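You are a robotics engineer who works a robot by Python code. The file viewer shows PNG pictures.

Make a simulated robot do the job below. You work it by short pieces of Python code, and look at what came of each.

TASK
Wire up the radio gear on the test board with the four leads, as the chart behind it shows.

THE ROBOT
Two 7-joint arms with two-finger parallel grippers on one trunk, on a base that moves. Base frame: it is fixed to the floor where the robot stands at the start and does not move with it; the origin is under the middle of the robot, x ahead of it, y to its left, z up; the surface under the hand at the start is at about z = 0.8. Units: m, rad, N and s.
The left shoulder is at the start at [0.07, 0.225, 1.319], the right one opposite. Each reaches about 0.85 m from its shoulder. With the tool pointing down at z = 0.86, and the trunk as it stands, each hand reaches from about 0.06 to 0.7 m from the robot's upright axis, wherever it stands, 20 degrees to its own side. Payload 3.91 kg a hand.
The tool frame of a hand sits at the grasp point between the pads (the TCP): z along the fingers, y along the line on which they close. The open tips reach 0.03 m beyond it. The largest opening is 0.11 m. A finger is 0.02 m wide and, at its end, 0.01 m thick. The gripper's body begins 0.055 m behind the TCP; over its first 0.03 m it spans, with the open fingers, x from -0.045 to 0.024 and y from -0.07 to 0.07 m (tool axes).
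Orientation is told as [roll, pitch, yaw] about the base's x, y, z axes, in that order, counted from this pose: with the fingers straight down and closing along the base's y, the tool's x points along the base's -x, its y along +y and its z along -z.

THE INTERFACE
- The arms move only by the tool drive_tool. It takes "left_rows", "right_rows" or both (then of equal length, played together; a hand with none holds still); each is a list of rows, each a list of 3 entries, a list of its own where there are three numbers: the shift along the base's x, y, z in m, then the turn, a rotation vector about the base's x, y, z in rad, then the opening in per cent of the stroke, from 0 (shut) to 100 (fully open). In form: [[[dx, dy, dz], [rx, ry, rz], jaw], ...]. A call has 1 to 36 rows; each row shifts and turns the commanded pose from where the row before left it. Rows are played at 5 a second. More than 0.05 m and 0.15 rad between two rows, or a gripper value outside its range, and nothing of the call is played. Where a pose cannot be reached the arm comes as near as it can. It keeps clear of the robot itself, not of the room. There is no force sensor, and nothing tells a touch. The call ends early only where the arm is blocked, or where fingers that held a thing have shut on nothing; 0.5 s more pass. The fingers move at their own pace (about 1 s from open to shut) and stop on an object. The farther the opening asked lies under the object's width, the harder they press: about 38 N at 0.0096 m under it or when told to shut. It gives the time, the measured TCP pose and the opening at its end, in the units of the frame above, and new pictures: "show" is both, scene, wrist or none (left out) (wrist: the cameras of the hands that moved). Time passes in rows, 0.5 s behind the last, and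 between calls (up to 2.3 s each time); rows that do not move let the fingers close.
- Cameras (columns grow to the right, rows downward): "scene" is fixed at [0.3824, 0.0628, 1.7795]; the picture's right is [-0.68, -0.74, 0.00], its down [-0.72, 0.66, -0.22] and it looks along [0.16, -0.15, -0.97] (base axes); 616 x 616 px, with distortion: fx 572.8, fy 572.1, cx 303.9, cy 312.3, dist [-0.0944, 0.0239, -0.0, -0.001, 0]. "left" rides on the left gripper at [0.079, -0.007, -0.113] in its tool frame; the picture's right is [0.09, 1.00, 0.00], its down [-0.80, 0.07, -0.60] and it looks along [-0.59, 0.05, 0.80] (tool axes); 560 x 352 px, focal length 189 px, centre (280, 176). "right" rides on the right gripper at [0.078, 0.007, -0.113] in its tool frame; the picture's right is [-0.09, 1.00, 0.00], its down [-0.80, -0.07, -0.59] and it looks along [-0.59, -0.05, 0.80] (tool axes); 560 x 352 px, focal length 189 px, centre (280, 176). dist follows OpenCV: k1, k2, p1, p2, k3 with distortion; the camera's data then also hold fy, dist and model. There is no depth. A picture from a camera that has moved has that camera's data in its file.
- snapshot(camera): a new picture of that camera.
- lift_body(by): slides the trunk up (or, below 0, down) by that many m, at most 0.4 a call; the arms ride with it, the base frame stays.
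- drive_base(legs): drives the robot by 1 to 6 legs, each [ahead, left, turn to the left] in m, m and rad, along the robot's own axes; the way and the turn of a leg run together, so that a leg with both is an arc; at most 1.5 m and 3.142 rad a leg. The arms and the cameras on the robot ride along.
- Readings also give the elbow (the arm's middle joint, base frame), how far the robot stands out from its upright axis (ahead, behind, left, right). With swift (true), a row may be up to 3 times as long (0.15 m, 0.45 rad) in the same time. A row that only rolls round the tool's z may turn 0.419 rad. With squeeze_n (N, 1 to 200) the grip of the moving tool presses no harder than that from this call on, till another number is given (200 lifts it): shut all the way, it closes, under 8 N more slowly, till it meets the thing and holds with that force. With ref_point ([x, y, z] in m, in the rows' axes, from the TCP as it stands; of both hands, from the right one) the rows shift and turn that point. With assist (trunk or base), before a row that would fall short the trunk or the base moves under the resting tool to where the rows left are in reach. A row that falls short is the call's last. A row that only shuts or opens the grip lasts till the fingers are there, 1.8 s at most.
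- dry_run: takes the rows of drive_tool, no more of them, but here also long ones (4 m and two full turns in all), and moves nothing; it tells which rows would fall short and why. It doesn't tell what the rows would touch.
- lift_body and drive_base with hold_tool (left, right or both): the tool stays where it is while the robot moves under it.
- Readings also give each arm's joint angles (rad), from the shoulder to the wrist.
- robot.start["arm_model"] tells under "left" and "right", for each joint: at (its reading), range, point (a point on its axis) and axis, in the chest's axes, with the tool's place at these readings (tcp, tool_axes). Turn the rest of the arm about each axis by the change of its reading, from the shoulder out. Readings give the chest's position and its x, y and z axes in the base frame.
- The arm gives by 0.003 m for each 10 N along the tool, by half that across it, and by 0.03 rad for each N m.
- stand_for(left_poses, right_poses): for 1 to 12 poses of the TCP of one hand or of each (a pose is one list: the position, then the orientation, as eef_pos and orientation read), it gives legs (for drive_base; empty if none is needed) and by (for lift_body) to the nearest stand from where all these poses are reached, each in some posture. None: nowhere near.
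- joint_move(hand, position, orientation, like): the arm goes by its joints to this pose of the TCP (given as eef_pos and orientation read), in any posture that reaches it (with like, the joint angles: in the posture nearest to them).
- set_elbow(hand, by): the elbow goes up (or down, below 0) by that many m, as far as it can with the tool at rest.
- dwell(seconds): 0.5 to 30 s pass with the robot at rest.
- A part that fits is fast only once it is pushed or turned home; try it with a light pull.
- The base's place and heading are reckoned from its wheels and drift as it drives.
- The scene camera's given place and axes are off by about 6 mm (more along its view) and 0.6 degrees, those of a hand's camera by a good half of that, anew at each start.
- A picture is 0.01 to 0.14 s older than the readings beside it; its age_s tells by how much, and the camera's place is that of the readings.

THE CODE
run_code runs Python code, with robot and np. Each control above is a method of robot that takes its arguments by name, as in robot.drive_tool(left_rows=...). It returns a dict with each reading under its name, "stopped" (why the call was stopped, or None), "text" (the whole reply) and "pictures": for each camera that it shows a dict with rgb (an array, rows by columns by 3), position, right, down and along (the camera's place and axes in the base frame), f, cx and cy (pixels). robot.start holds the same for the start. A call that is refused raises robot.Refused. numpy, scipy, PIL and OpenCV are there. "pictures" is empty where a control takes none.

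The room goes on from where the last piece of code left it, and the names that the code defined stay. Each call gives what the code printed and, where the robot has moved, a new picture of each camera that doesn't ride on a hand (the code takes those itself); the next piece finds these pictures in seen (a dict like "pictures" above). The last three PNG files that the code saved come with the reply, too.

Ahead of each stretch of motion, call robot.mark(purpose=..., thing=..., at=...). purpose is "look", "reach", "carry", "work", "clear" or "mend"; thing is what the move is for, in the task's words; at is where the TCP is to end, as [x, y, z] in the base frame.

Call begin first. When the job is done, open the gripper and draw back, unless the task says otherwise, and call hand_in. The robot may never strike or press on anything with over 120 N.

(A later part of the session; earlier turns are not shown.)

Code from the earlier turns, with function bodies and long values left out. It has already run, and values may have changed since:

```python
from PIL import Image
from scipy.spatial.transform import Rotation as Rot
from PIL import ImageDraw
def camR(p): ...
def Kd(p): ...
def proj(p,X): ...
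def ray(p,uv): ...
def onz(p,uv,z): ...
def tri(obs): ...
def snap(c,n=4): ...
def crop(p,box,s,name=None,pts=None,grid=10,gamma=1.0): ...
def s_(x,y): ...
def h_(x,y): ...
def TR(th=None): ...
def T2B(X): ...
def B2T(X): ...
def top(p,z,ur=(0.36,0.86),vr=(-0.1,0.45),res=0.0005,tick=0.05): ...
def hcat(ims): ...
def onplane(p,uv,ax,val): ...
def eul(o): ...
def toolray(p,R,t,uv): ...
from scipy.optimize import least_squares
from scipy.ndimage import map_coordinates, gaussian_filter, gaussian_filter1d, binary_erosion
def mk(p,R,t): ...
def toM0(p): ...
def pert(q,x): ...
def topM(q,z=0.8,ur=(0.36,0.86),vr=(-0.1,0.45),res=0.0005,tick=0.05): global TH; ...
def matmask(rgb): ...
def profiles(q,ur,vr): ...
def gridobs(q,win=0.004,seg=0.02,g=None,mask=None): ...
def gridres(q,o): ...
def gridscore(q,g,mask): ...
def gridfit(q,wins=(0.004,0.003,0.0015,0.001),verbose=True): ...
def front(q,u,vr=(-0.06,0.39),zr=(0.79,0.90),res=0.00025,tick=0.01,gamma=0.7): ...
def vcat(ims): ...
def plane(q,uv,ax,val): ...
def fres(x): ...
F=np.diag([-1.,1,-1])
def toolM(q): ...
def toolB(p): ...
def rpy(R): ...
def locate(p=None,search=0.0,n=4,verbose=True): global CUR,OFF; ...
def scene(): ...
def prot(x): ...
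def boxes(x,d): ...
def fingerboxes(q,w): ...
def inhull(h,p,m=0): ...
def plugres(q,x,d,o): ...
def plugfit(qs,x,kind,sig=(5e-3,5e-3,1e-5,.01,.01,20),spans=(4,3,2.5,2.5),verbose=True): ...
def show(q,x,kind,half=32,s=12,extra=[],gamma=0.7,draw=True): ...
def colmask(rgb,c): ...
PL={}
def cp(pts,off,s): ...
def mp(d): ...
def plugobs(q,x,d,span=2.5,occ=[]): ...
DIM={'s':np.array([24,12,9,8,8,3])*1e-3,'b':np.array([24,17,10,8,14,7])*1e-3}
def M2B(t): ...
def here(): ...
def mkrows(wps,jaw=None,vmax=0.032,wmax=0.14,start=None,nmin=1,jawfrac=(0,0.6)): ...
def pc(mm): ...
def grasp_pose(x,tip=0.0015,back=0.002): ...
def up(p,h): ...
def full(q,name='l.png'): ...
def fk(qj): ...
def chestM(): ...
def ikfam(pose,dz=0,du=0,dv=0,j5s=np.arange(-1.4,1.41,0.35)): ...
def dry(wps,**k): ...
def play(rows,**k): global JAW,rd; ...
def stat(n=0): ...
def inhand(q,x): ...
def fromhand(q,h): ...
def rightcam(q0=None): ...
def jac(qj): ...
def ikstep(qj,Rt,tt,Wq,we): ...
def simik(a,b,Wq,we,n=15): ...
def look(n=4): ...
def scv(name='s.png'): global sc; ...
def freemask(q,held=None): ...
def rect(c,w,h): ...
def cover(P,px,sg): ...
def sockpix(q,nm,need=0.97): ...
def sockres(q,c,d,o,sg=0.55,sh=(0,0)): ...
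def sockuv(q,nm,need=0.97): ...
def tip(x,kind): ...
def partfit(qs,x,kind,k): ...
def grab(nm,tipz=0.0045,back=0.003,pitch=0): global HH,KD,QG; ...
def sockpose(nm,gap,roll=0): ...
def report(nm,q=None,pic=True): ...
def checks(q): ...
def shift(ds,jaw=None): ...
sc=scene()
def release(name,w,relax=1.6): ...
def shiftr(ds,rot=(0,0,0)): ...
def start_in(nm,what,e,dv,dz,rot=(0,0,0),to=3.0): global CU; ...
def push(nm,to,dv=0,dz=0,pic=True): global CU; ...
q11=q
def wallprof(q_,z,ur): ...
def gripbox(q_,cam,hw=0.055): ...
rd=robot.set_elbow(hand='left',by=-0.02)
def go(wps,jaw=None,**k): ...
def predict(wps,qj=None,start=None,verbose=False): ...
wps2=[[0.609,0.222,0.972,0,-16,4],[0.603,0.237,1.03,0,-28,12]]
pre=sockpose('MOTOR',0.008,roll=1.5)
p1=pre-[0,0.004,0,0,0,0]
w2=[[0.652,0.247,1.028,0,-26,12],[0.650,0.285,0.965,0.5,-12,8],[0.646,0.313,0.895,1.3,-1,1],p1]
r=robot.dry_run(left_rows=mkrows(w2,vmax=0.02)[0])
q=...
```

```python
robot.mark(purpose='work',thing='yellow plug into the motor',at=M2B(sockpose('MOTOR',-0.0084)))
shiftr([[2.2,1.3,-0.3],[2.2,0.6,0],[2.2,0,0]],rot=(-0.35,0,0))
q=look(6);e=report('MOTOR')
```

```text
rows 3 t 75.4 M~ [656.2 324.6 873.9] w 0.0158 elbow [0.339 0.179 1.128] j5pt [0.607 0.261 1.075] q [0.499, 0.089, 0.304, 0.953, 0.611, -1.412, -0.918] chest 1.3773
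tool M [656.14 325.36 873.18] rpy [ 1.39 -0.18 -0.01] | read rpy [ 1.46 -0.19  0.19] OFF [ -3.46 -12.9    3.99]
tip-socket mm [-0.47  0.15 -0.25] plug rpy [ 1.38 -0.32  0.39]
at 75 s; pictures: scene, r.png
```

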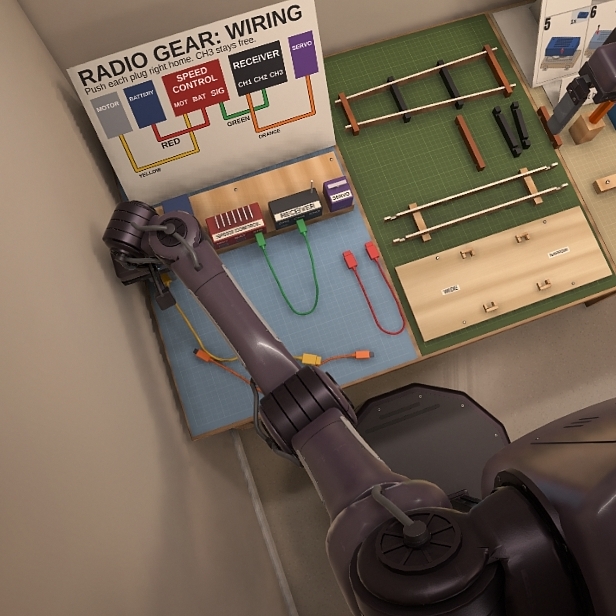

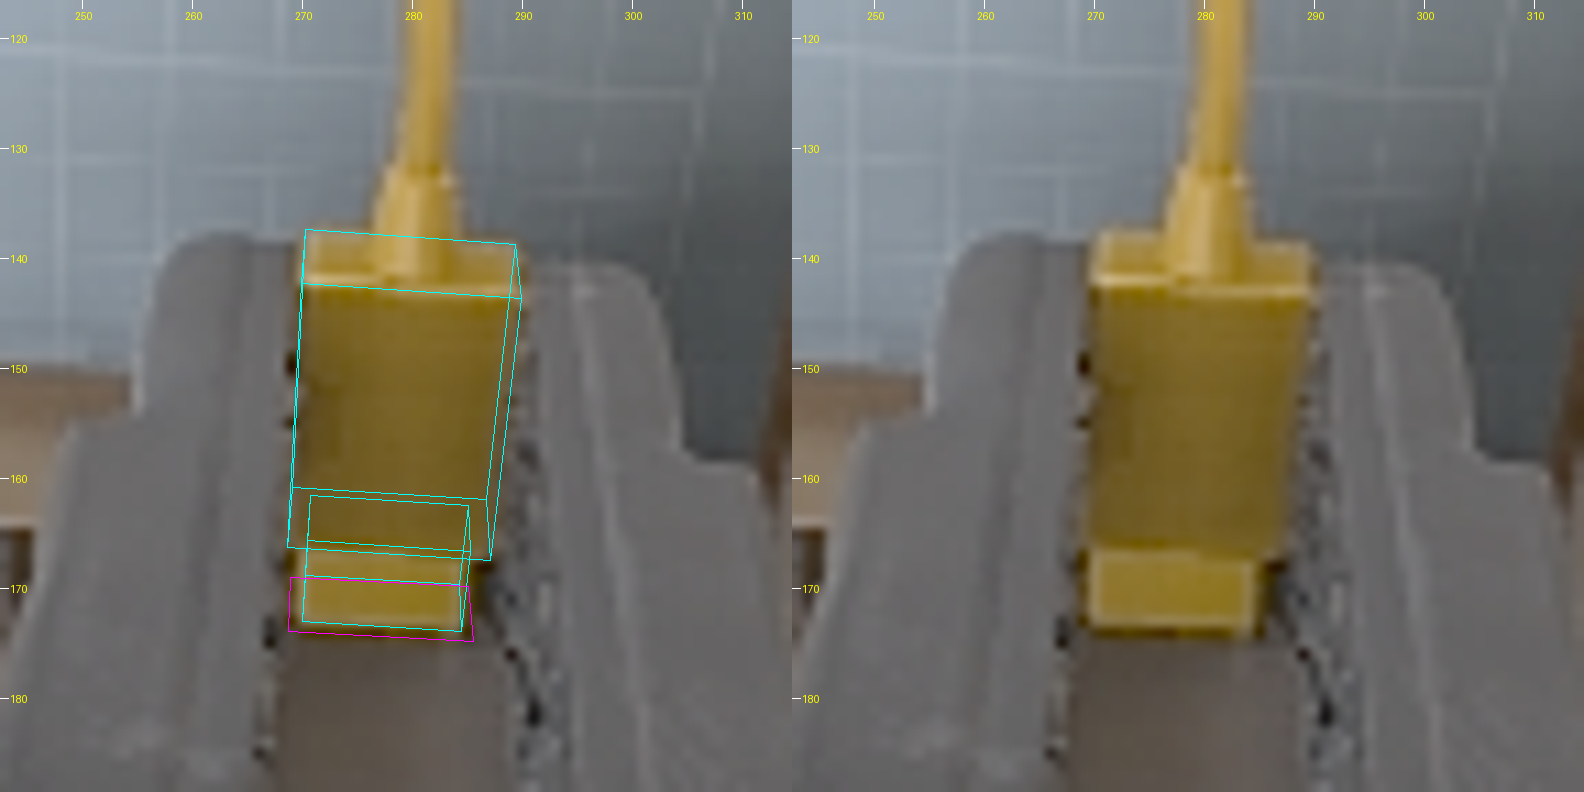

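```python
CU=-0.9
shiftr([[1.2,0.1,0.1],[1.6,0,0],[2,0,0],[2,0,0],[2,0,0]],rot=(-0.3,0,0));CU+=8.8
q=look(6);e=report('MOTOR');print(CU)
```

```text
rows 5 t 76.9 M~ [658.5 323.2 874.3] w 0.0158 elbow [0.345 0.181 1.135] j5pt [0.612 0.264 1.077] q [0.534, 0.098, 0.304, 0.899, 0.599, -1.41, -0.904] chest 1.3773
tool M [660.39 325.55 873.48] rpy [0.89 0.62 0.18] | read rpy [0.88 0.53 0.33] OFF [ -1.64 -12.89   3.28]
tip-socket mm [ 3.35  0.14 -0.27] plug rpy [0.89 0.48 0.57]
7.9
at 77 s; pictures: scene, r.png
```

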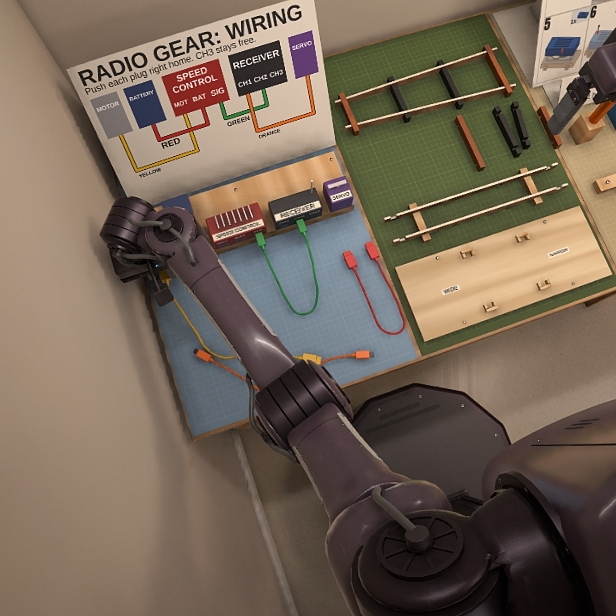

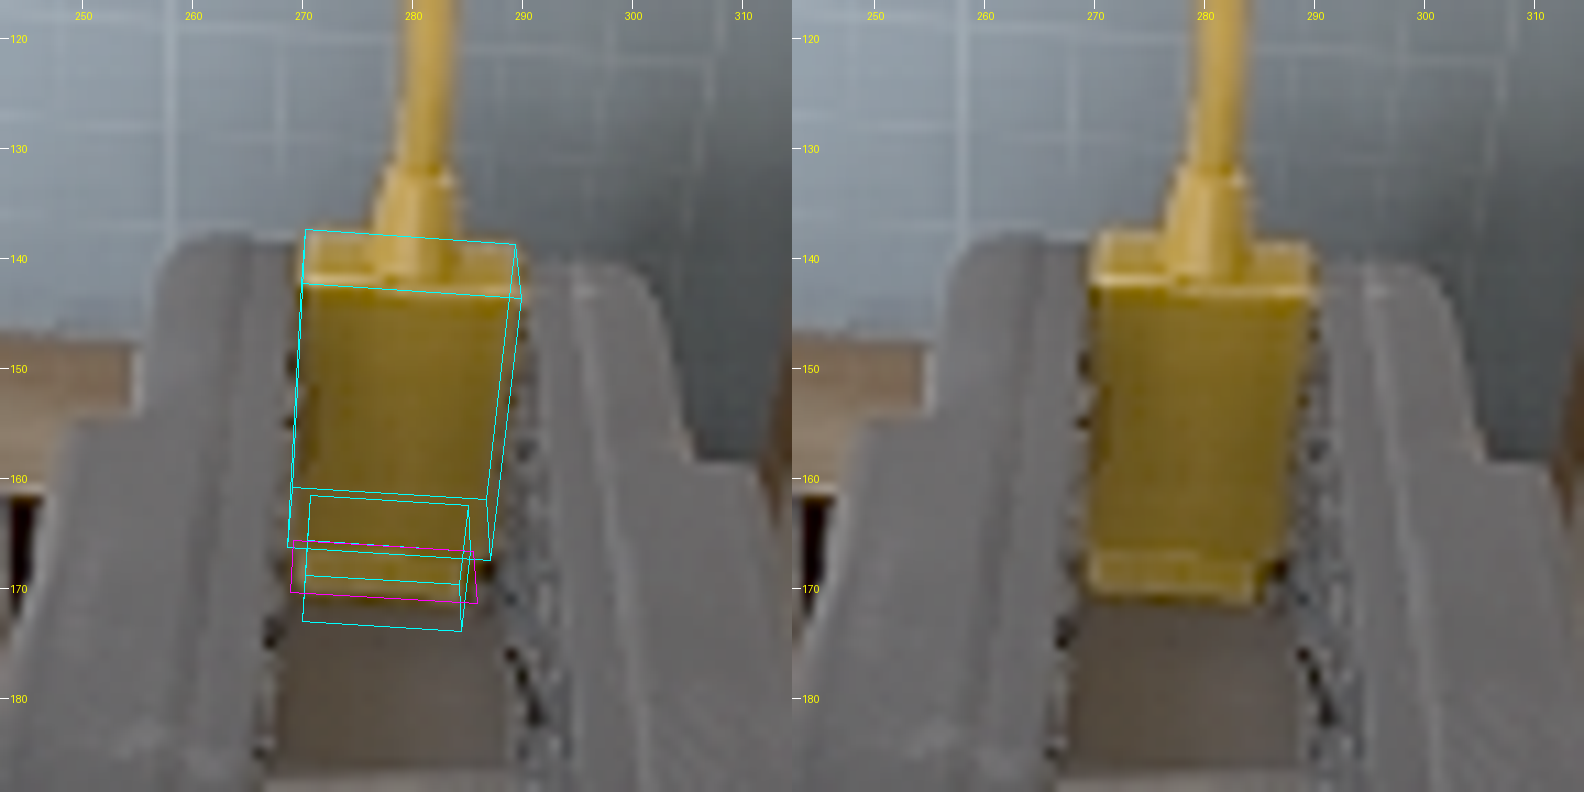

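```python
e=push('MOTOR',17.5)
```

```text
rows 5 t 78.2 M~ [665.7 324.4 875.3] w 0.0158 elbow [0.356 0.182 1.143] j5pt [0.622 0.263 1.078] q [0.585, 0.103, 0.305, 0.819, 0.621, -1.388, -0.92] chest 1.3769
tool M [665.62 325.54 873.67] rpy [0.85 1.27 0.37] | read rpy [0.98 1.15 0.53] OFF [ -2.43 -12.92   4.48]
tip-socket mm [ 8.23  0.19 -0.33] plug rpy [0.85 1.13 0.77]
at 78 s; pictures: scene, r.png
```

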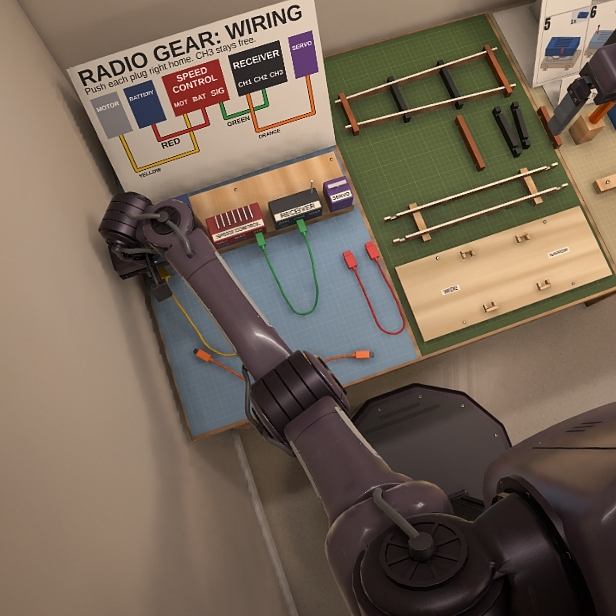

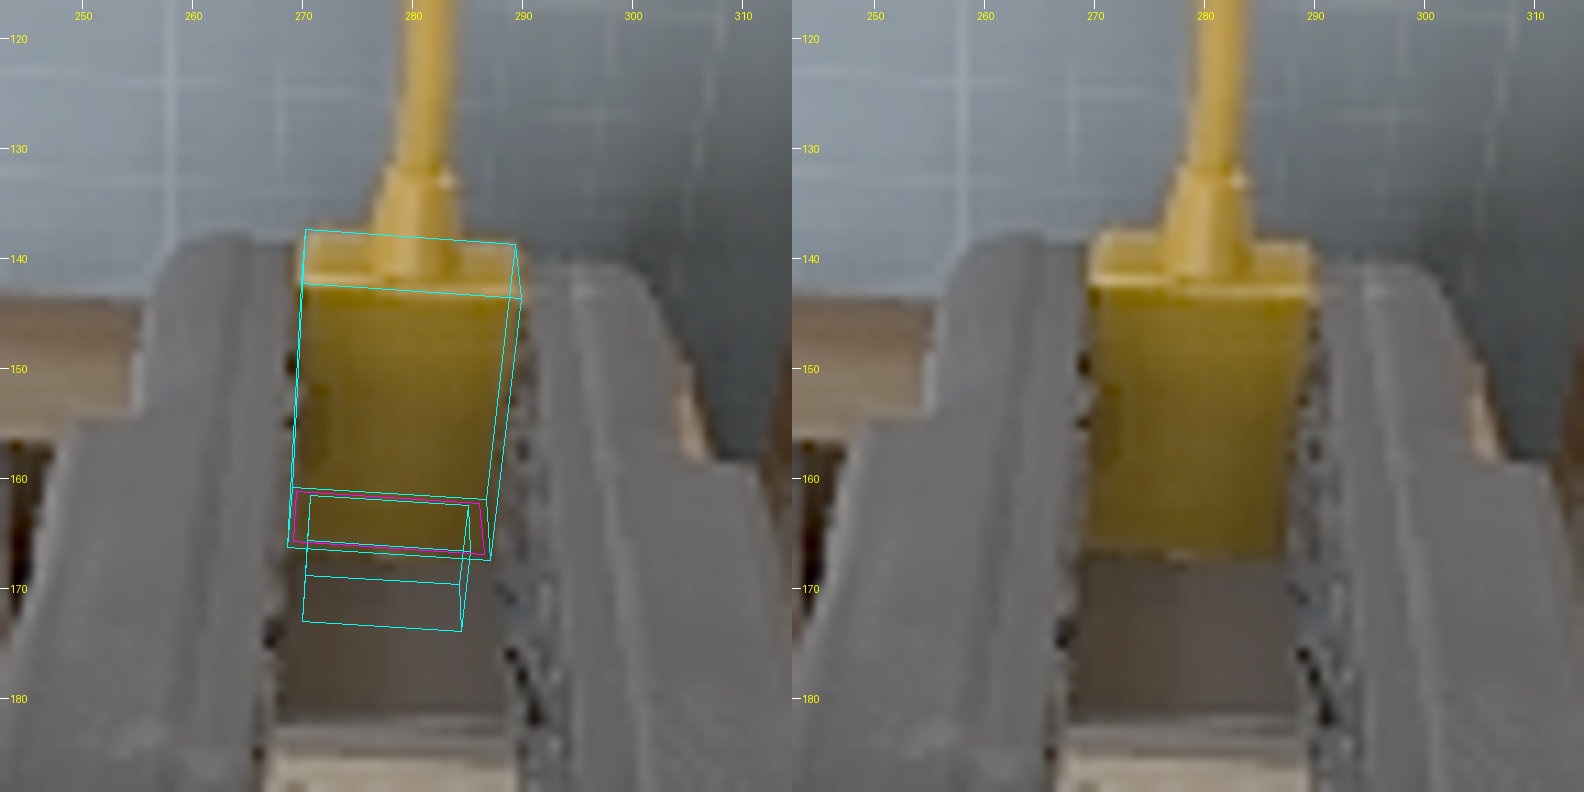

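```python
e=push('MOTOR',19.2,pic=False)
e=push('MOTOR',6.6)
qin3=CUR;scv()
PL['Y2']=plugfit([sc],[0.447,0.138,0.8048,0,0,-118],'b',spans=(2.5,2,2))
show(sc,PL['Y2'],'b',half=24,s=16).save('l.png')
```

```text
rows 2 t 78.7 M~ [665.  324.3 876.5] w 0.0158 elbow [0.356 0.183 1.149] j5pt [0.621 0.263 1.082] q [0.593, 0.105, 0.307, 0.803, 0.618, -1.384, -0.916] chest 1.3799
tool M [665.75 325.55 873.63] rpy [0.78 1.4  0.42] | read rpy [0.93 1.26 0.58] OFF [ -2.38 -12.9    4.4 ]
tip-socket mm [ 8.29  0.18 -0.42] plug rpy [0.79 1.26 0.82]
rows 5 t 80.0 M~ [664.7 323.8 873.8] w 0.0158 elbow [0.352 0.179 1.138] j5pt [0.619 0.261 1.08 ] q [0.545, 0.091, 0.314, 0.89, 0.628, -1.393, -0.937] chest 1.3791
tool M [665.01 325.48 873.32] rpy [1.03 0.2  0.1 ] | read rpy [1.12 0.03 0.29] OFF [ -2.02 -12.17   3.3 ]
tip-socket mm [ 8.2   0.12 -0.26] plug rpy [1.03 0.06 0.5 ]
plug [447.23 135.36 804.8 ] [  -0.      0.   -119.05] n 19 rms 0.19 mean 0.00
at 80 s; pictures: scene, r.png, s.png, l.png
```

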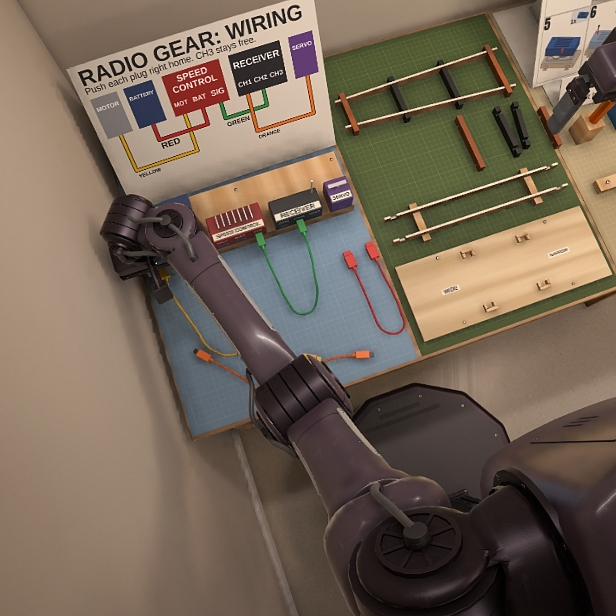

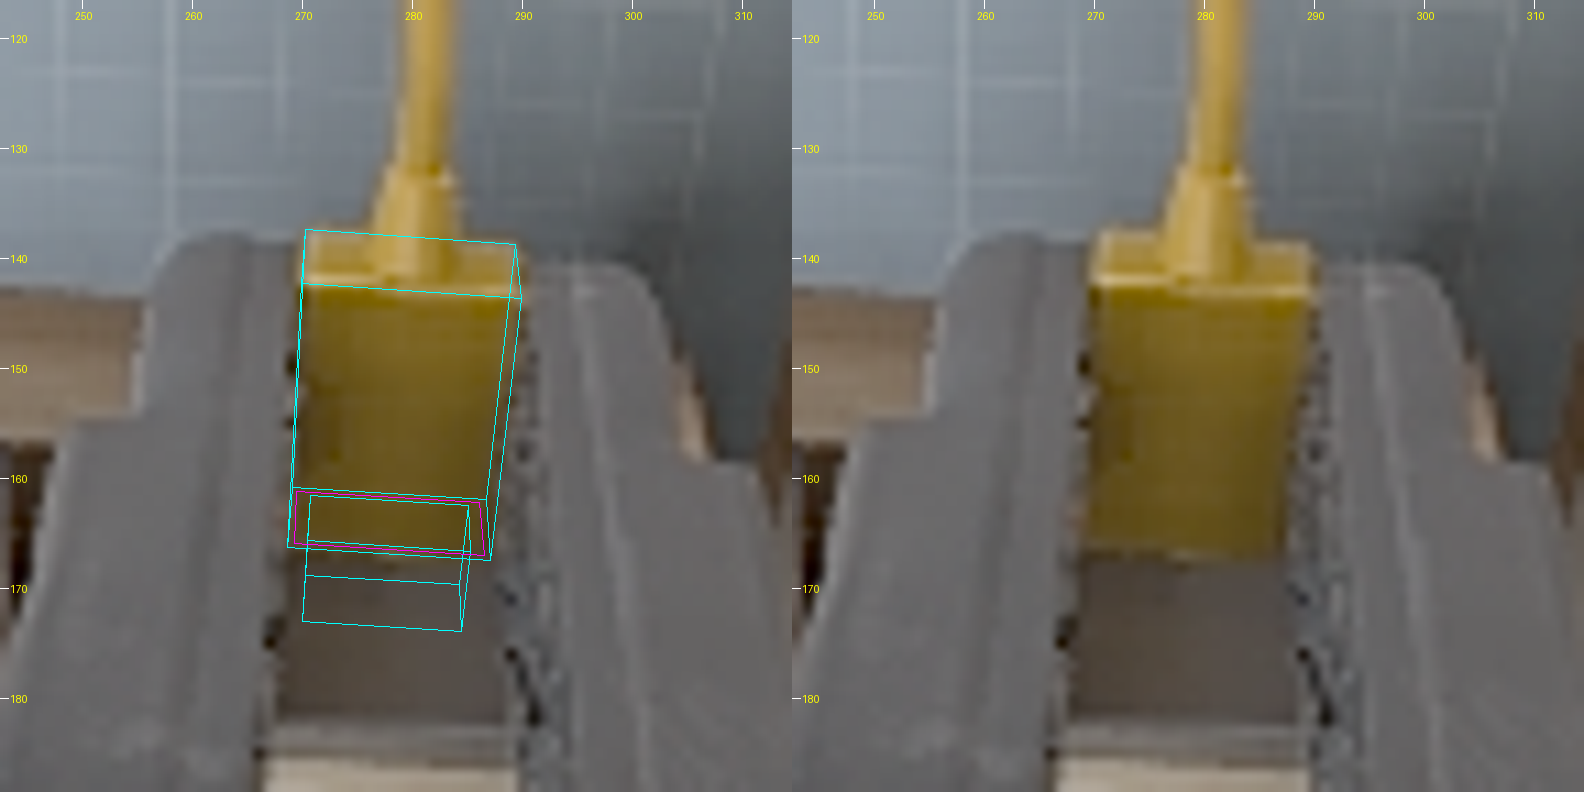

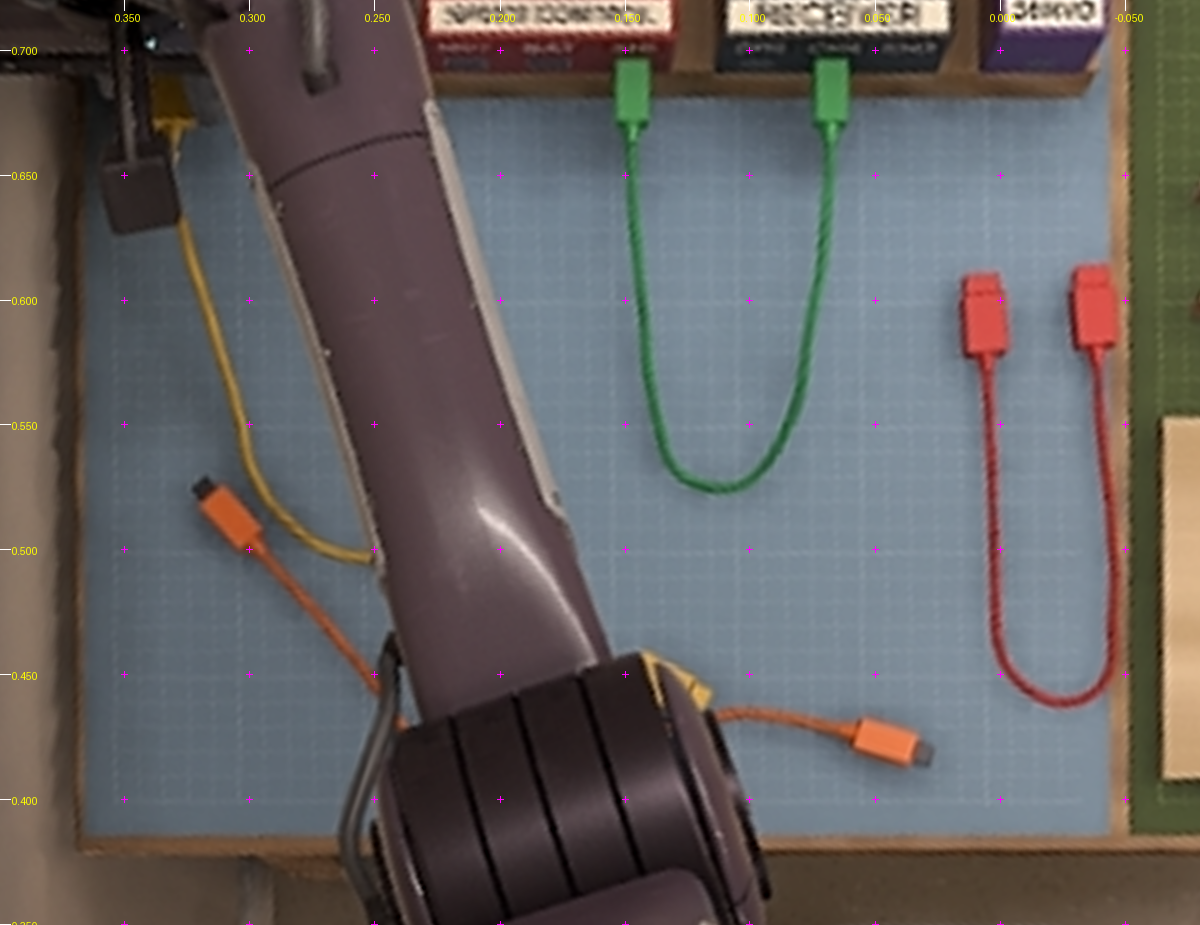

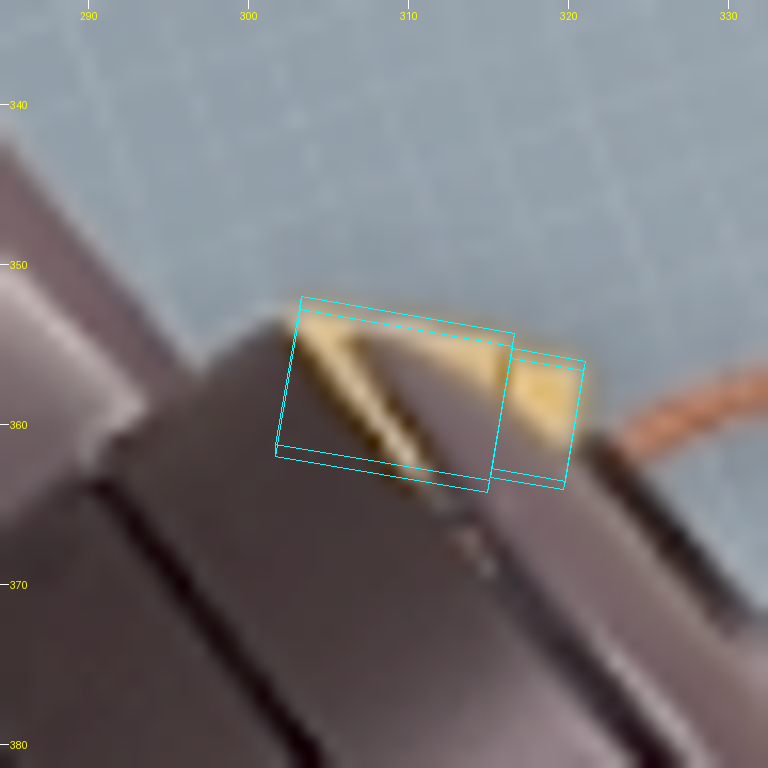

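```python
g=grasp_pose(PL['Y2'],tip=0.0045,back=0.006)
h=here()
wps=[[h[0]-0.004,h[1]-0.002,0.890,1.5,0,0],[0.635,0.295,0.892,0.5,0,-6],[0.54,0.21,0.874,0,0,-62],up(g,0.015)]
print(predict(wps+[g],verbose=True))
def okrun(wps,**k):
    r=robot.dry_run(left_rows=mkrows(wps,**k)[0]);assert 'every row' in r['text'],r['text'];assert predict(wps)
okrun(wps)
release('yellow plug in the motor',23)
robot.mark(purpose='reach',thing='yellow lead, other plug',at=M2B(g))
go(wps)
q=look();full(q);q12=q
x=plugfit([q],PL['Y2'],'b',spans=(2.5,2,2))
x2=plugfit([q],x,'b',sig=(5e-3,5e-3,1e-3,3,3,20),spans=(2.5,2,2))
hcat([show(q,x,'b',half=45,s=9),topM(q,0.802,ur=(0.38,0.50),vr=(0.07,0.20),res=0.00015,tick=0.01)]).save('r.png');scv()
```

```text
[[   0.67    0.33    0.87    0.2     0.1     0.56    0.09    0.32    0.86    0.62   -1.38   -0.93    0.36    0.18    0.26]
 [   0.66    0.32    0.88    0.08    0.05    0.54    0.1     0.29    0.91    0.65   -1.42   -0.94    0.35    0.18    0.26]
 [   0.65    0.31    0.89    0.     -2.25    0.46    0.08    0.24    1.05    0.69   -1.49   -0.98    0.33    0.18    0.25]
 [   0.63    0.29    0.89    0.     -8.44    0.35    0.06    0.2     1.2     0.69   -1.55   -1.05    0.3     0.17    0.23]
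 [   0.61    0.27    0.89    0.    -16.17    0.27    0.05    0.16    1.3     0.66   -1.57   -1.12    0.28    0.17    0.21]
 [   0.6     0.26    0.89    0.    -23.9     0.2     0.04    0.14    1.38    0.62   -1.59   -1.19    0.26    0.16    0.21]
 [   0.58    0.25    0.89    0.    -31.62    0.15    0.03    0.13    1.44    0.58   -1.59   -1.27    0.24    0.16    0.2 ]
 [   0.57    0.24    0.88    0.    -39.35    0.1     0.03    0.12    1.49    0.53   -1.59   -1.34    0.23    0.16    0.19]
 [   0.56    0.23    0.88    0.    -47.08    0.05    0.02    0.12    1.53    0.47   -1.59   -1.41    0.22    0.15    0.19]
 [   0.55    0.22    0.88    0.    -54.8     0.01    0.01    0.11    1.58    0.42   -1.58   -1.49    0.2     0.15    0.18]
 [   0.54    0.21    0.87    0.    -62.53   -0.04   -0.      0.1     1.62    0.37   -1.58   -1.56    0.19    0.15    0.18]
 [   0.53    0.2     0.87    0.    -70.26   -0.09   -0.01    0.08    1.66    0.32   -1.57   -1.63    0.17    0.15    0.17]
 [   0.51    0.19    0.87    0.    -77.99   -0.14   -0.01    0.07    1.7     0.26   -1.56   -1.7     0.16    0.14    0.16]
 [   0.5     0.18    0.87    0.    -85.71   -0.18   -0.01    0.06    1.74    0.21   -1.56   -1.77    0.15    0.14    0.16]
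 [   0.49    0.17    0.87    0.    -93.44   -0.23   -0.01    0.04    1.78    0.16   -1.55   -1.84    0.13    0.14    0.16]
 [   0.48    0.16    0.87    0.   -101.17   -0.27   -0.01    0.03    1.81    0.11   -1.54   -1.9     0.12    0.14    0.15]
 [   0.47    0.15    0.86    0.   -108.9    -0.31   -0.      0.01    1.83    0.05   -1.52   -1.97    0.11    0.14    0.15]
 [   0.45    0.14    0.86    0.   -116.62   -0.35    0.01   -0.01    1.85   -0.     -1.5    -2.03    0.1     0.15    0.14]
 [   0.45    0.14    0.84    0.   -119.05   -0.36    0.01   -0.02    1.81   -0.02   -1.45   -2.04    0.1     0.15    0.14]
 [   0.45    0.14    0.83    0.   -119.05   -0.35    0.01   -0.02    1.79   -0.02   -1.43   -2.04    0.1     0.15    0.14]]
pred [-0.35  0.01 -0.02  1.79 -0.02 -1.43 -2.04] body margin 0.070 elbow vmax 0.180 j5pt vmax 0.263 |j5| max 0.69 j6 min -1.59
True
pred [-0.36  0.01 -0.02  1.83 -0.02 -1.47 -2.04] body margin 0.067 elbow vmax 0.180 j5pt vmax 0.263 |j5| max 0.69 j6 min -1.59
rows 2 t 81.1 M~ [665.6 324.2 873.8] w 0.0229 elbow [0.352 0.179 1.137] j5pt [0.619 0.261 1.079] q [0.55, 0.091, 0.312, 0.883, 0.627, -1.393, -0.935] chest 1.3786
pred [-0.36  0.01 -0.02  1.83 -0.02 -1.48 -2.04] body margin 0.067 elbow vmax 0.180 j5pt vmax 0.263 |j5| max 0.69 j6 min -1.59
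rows 18 t 85.6 M~ [450.2 140.6 851.2] w 0.0229 elbow [0.09  0.146 1.094] j5pt [0.372 0.149 1.049] q [-0.361, 0.009, 0.009, 1.841, -0.122, -1.48, -1.965] chest 1.3787
tool M [451.9  142.81 850.78] rpy [  -0.21    0.02 -119.08] | read rpy [  -0.16   -0.24 -118.91] OFF [-0.84 -9.94  3.17]
plug [445.69 135.4  804.8 ] [  -0.     -0.   -117.86] n 62 rms 0.32 mean 0.28
plug [446.9  138.08 810.17] [  -0.6     0.88 -118.15] n 65 rms 0.22 mean 0.07
at 86 s; pictures: scene, l.png, r.png, s.png
```

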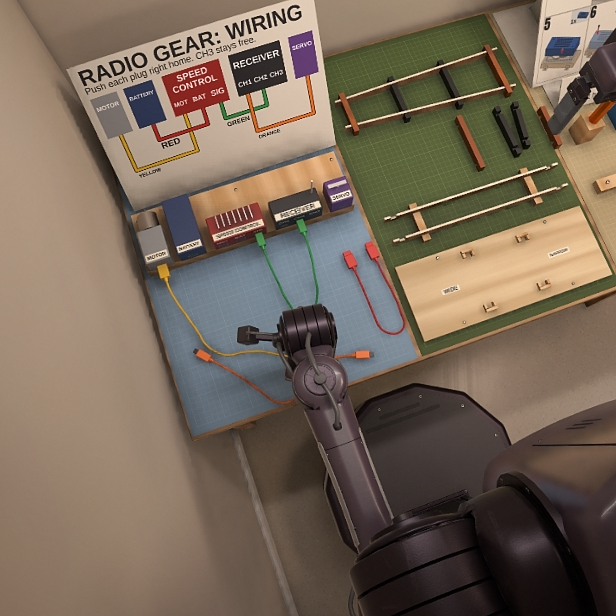

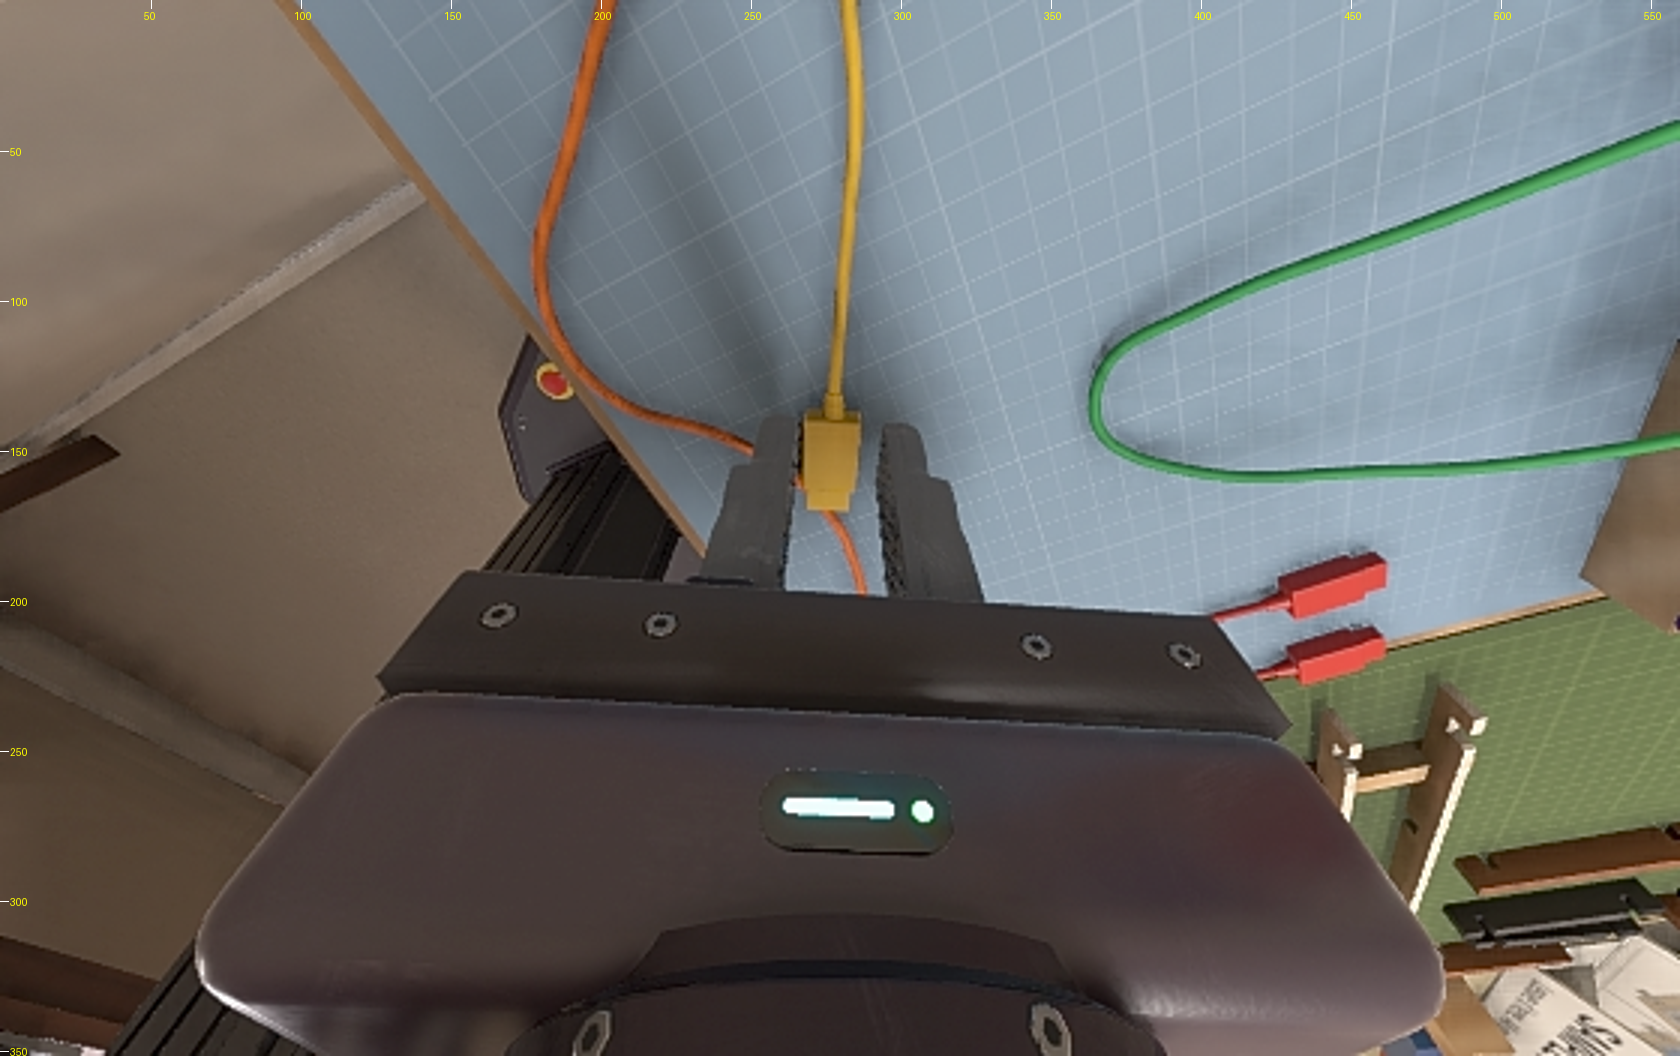

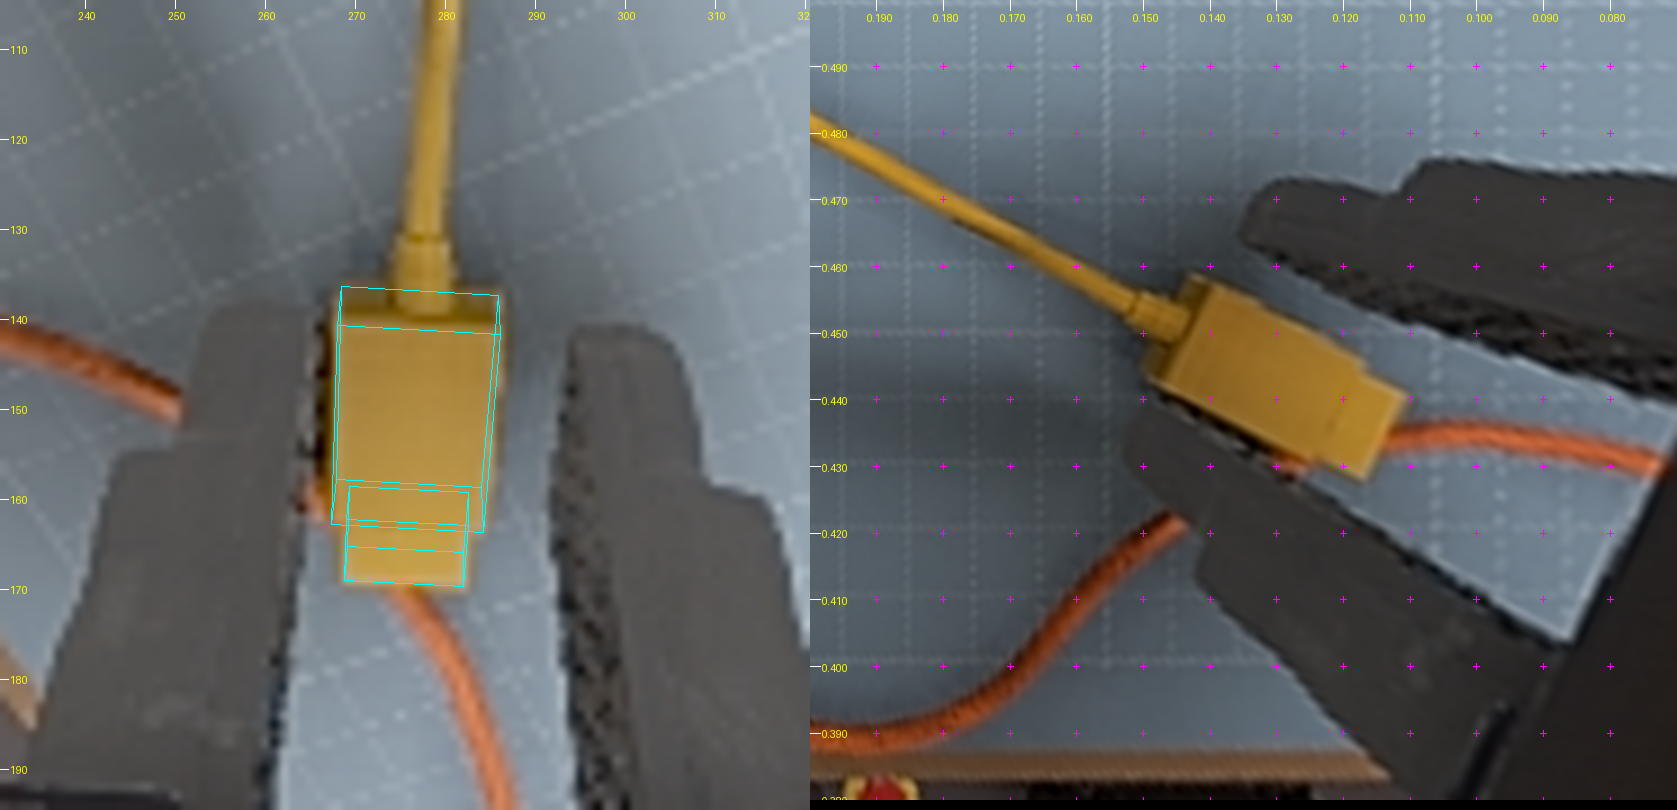

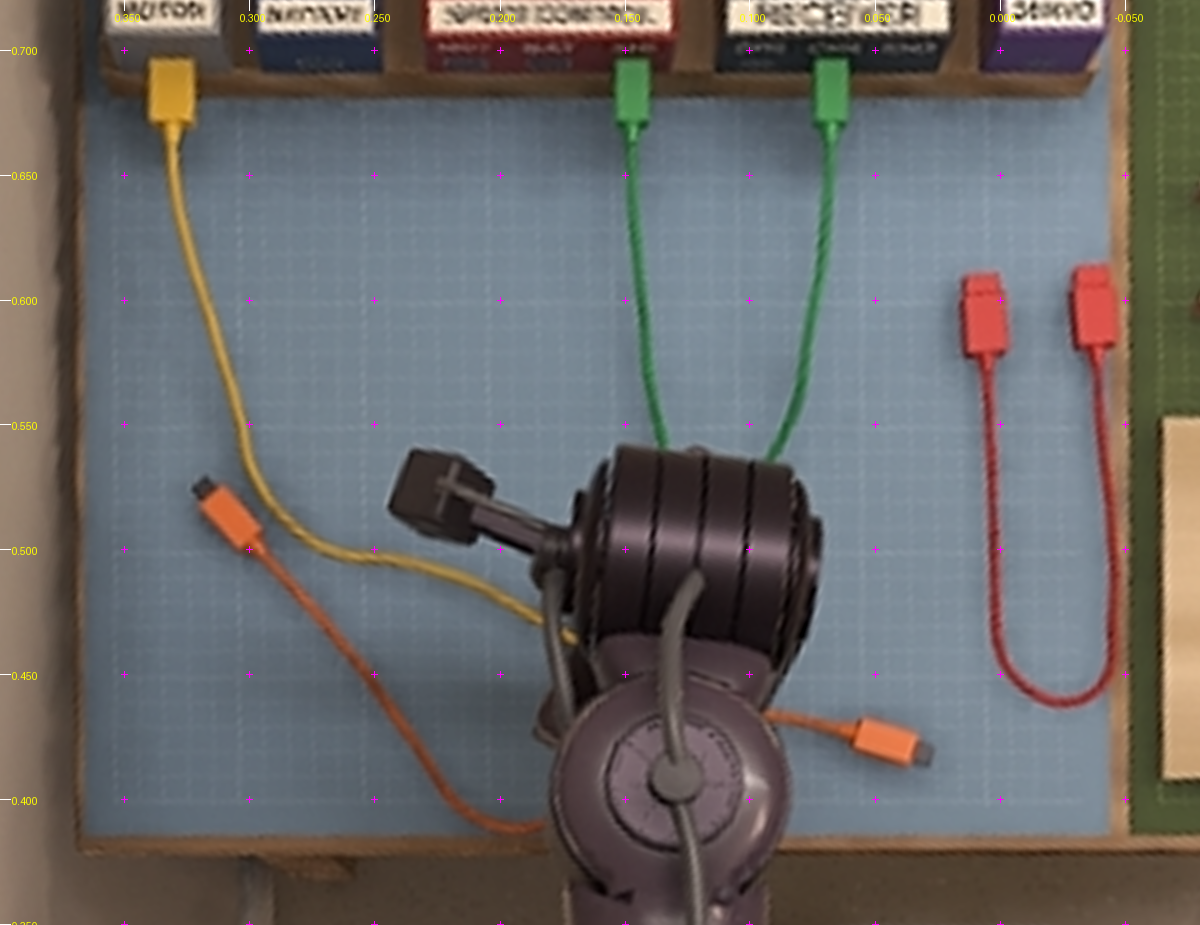

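```python
def restfit(qs,x,kind,bias=None,z0=0.8048):
    d=DIM[kind];x=np.array(x)
    def mkx(y): return np.array([y[0]*1e-3,y[1]*1e-3,z0+0.012*abs(np.sin(np.radians(y[3]))),0,y[3],y[2]])
    y=np.r_[x[0]*1e3,x[1]*1e3,x[5],x[4]+0.01,0.]
    for it in range(3):
        os=[plugobs(q_,mkx(y),d,2.2,fingerboxes(q_,q_['w']) if 'w' in q_ else []) for q_ in qs]
        r=least_squares(lambda y:np.concatenate([plugres(q_,mkx(y),d,o)-y[4] for q_,o in zip(qs,os)]+[[0 if bias is None else 30*(y[4]-bias)]]),y,loss='soft_l1',f_scale=.2);y=r.x
    print('rest',y.round(2),'sd %.2f'%r.fun.std());return mkx(y)
restfit([q11],PL['Y1'],'b');restfit([q12],x,'b');restfit([q11],PL['Y1'],'b',0.13);restfit([q12],x,'b',0.13)
def axisprof(q_,x,kind,ys):
    d=DIM[kind];s=np.arange(-0.022,0.026,0.0001);R=prot(x);out=[]
    for y_ in ys:
        m=proj(q_,x[:3]+np.c_[s,np.full(len(s),y_),np.full(len(s),d[2]/2)]@R.T)
        out.append([map_coordinates(q_['rgb'][...,c].astype(float),[m[:,1],m[:,0]],order=1) for c in range(3)])
    return s,np.mean(out,0)
def plotprofs(L_,name='l.png'):
    im=Image.new('RGB',(1440,900),'white');d_=ImageDraw.Draw(im)
    for v in range(-22,26): d_.line([(v+22)*30,0,(v+22)*30,900],fill=(215,215,215));d_.text(((v+22)*30+2,2),str(v),fill='black')
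    for (s,I),c in zip(L_,('red','blue','green','black')):
        d_.line([((a*1e3+22)*30,440-1.8*b) for a,b in zip(s,I.T@[.3,.59,.11])],fill=c);d_.line([((a*1e3+22)*30,780-1.8*b) for a,b in zip(s,I[0]-I[2])],fill=c)
    im.save(name)
ys=[-0.0055,-0.005,-0.0045,0.0045,0.005,0.0055]
plotprofs([axisprof(q11,PL['Y1'],'b',ys),axisprof(q12,x,'b',ys)])
```

```text
rest [ 459.25   98.14 -120.76    4.09    0.17] sd 0.07
rest [ 445.57  135.34 -118.15    0.75    0.3 ] sd 0.20
rest [ 459.24   98.13 -120.77    3.73    0.13] sd 0.07
rest [ 445.6   135.41 -118.01    0.32    0.16] sd 0.22
at 86 s; pictures: l.png
```

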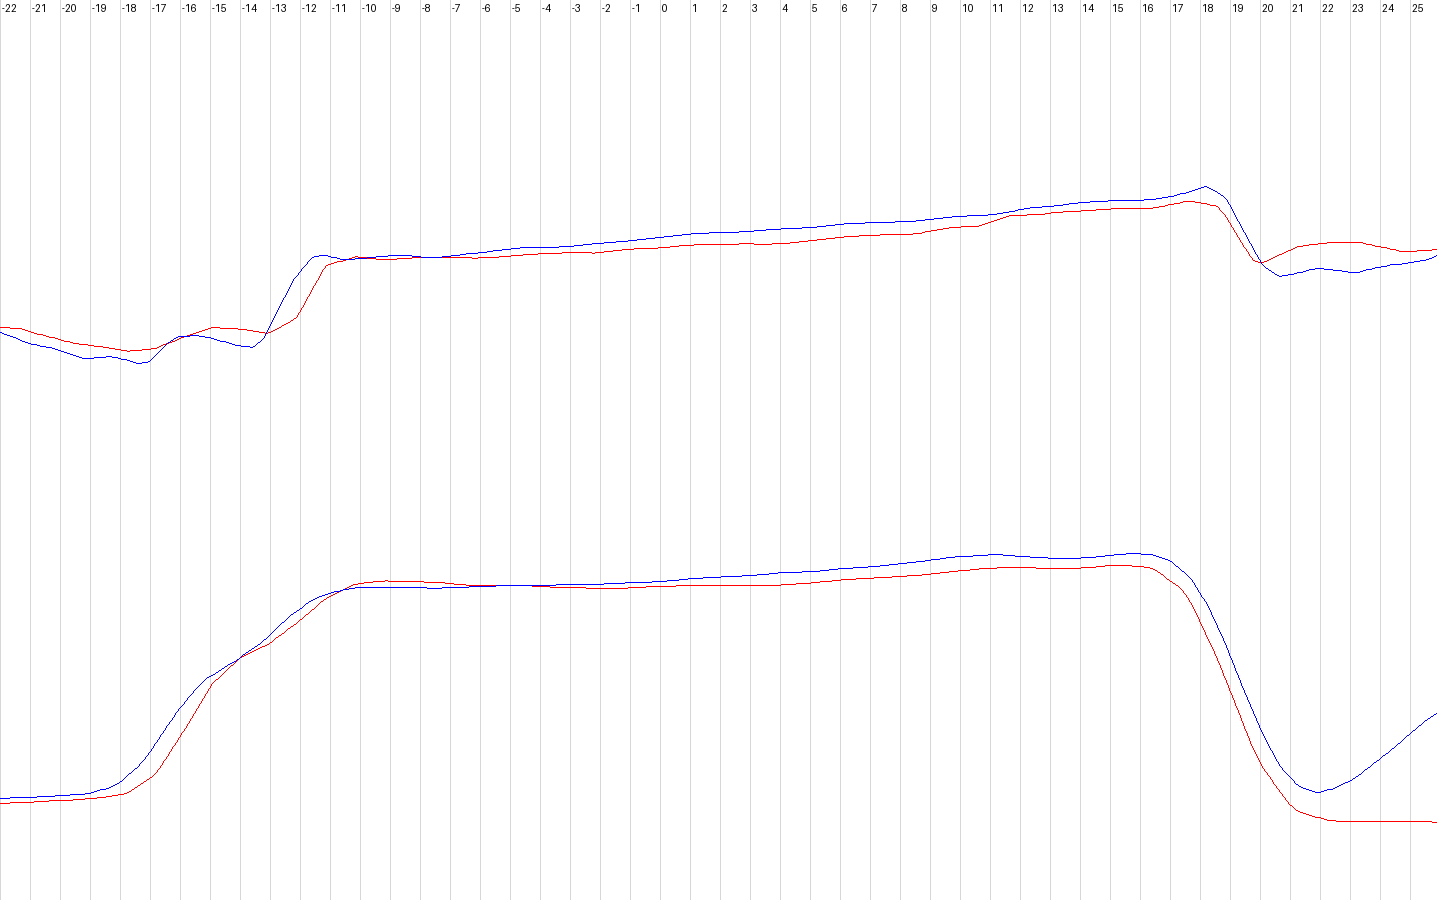

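```python
REFB=(QG,HH.copy())
PL['Y2']=plugfit([q12],np.r_[x[:2],0.80555,0,-3.6,x[5]],'b',spans=(2.5,2))
def grasp_pose(x,tip=0.0045,back=0.003):
    G=Rot.from_euler('xyz',[0,x[4],x[5]],degrees=True).as_matrix()
    t=x[:3]-G@[back,0,-0.0297];t[2]=0.83+tip+0.01*abs(np.sin(np.radians(x[4])))
    return np.r_[t,0,x[4],x[5]]
grab('Y2',back=0.0055)
plotprofs([axisprof(REFB[0],fromhand(*REFB),'b',ys),axisprof(QG,fromhand(QG,HH),'b',ys)])
```

```text
plug [445.81 135.83 805.55] [  -0.     -3.6  -117.95] n 62 rms 0.32 mean 0.22
rows 4 t 87.2 M~ [447.2 141.4 837.5] w 0.0156 elbow [0.097 0.121 1.094] j5pt [0.374 0.157 1.037] q [-0.342, -0.089, 0.11, 1.789, -0.168, -1.471, -2.028] chest 1.3787
tool M [447.77 142.16 835.97] rpy [   0.2    -4.06 -118.03] | read rpy [   0.26   -4.17 -117.8 ] OFF [-2.04 -8.83  3.84]
expected in hand [  4.35   1.13 -30.81] [-0.19  0.46  0.08]
plug [445.07 136.56 805.55] [   0.2    -3.6  -118.21] n 50 rms 0.19 mean 0.03
in hand [  4.05   0.14 -30.79] [-0.01  0.45 -0.19] tip [ 23.8    0.07 -30.95]
at 87 s; pictures: scene, r.png, l.png
```

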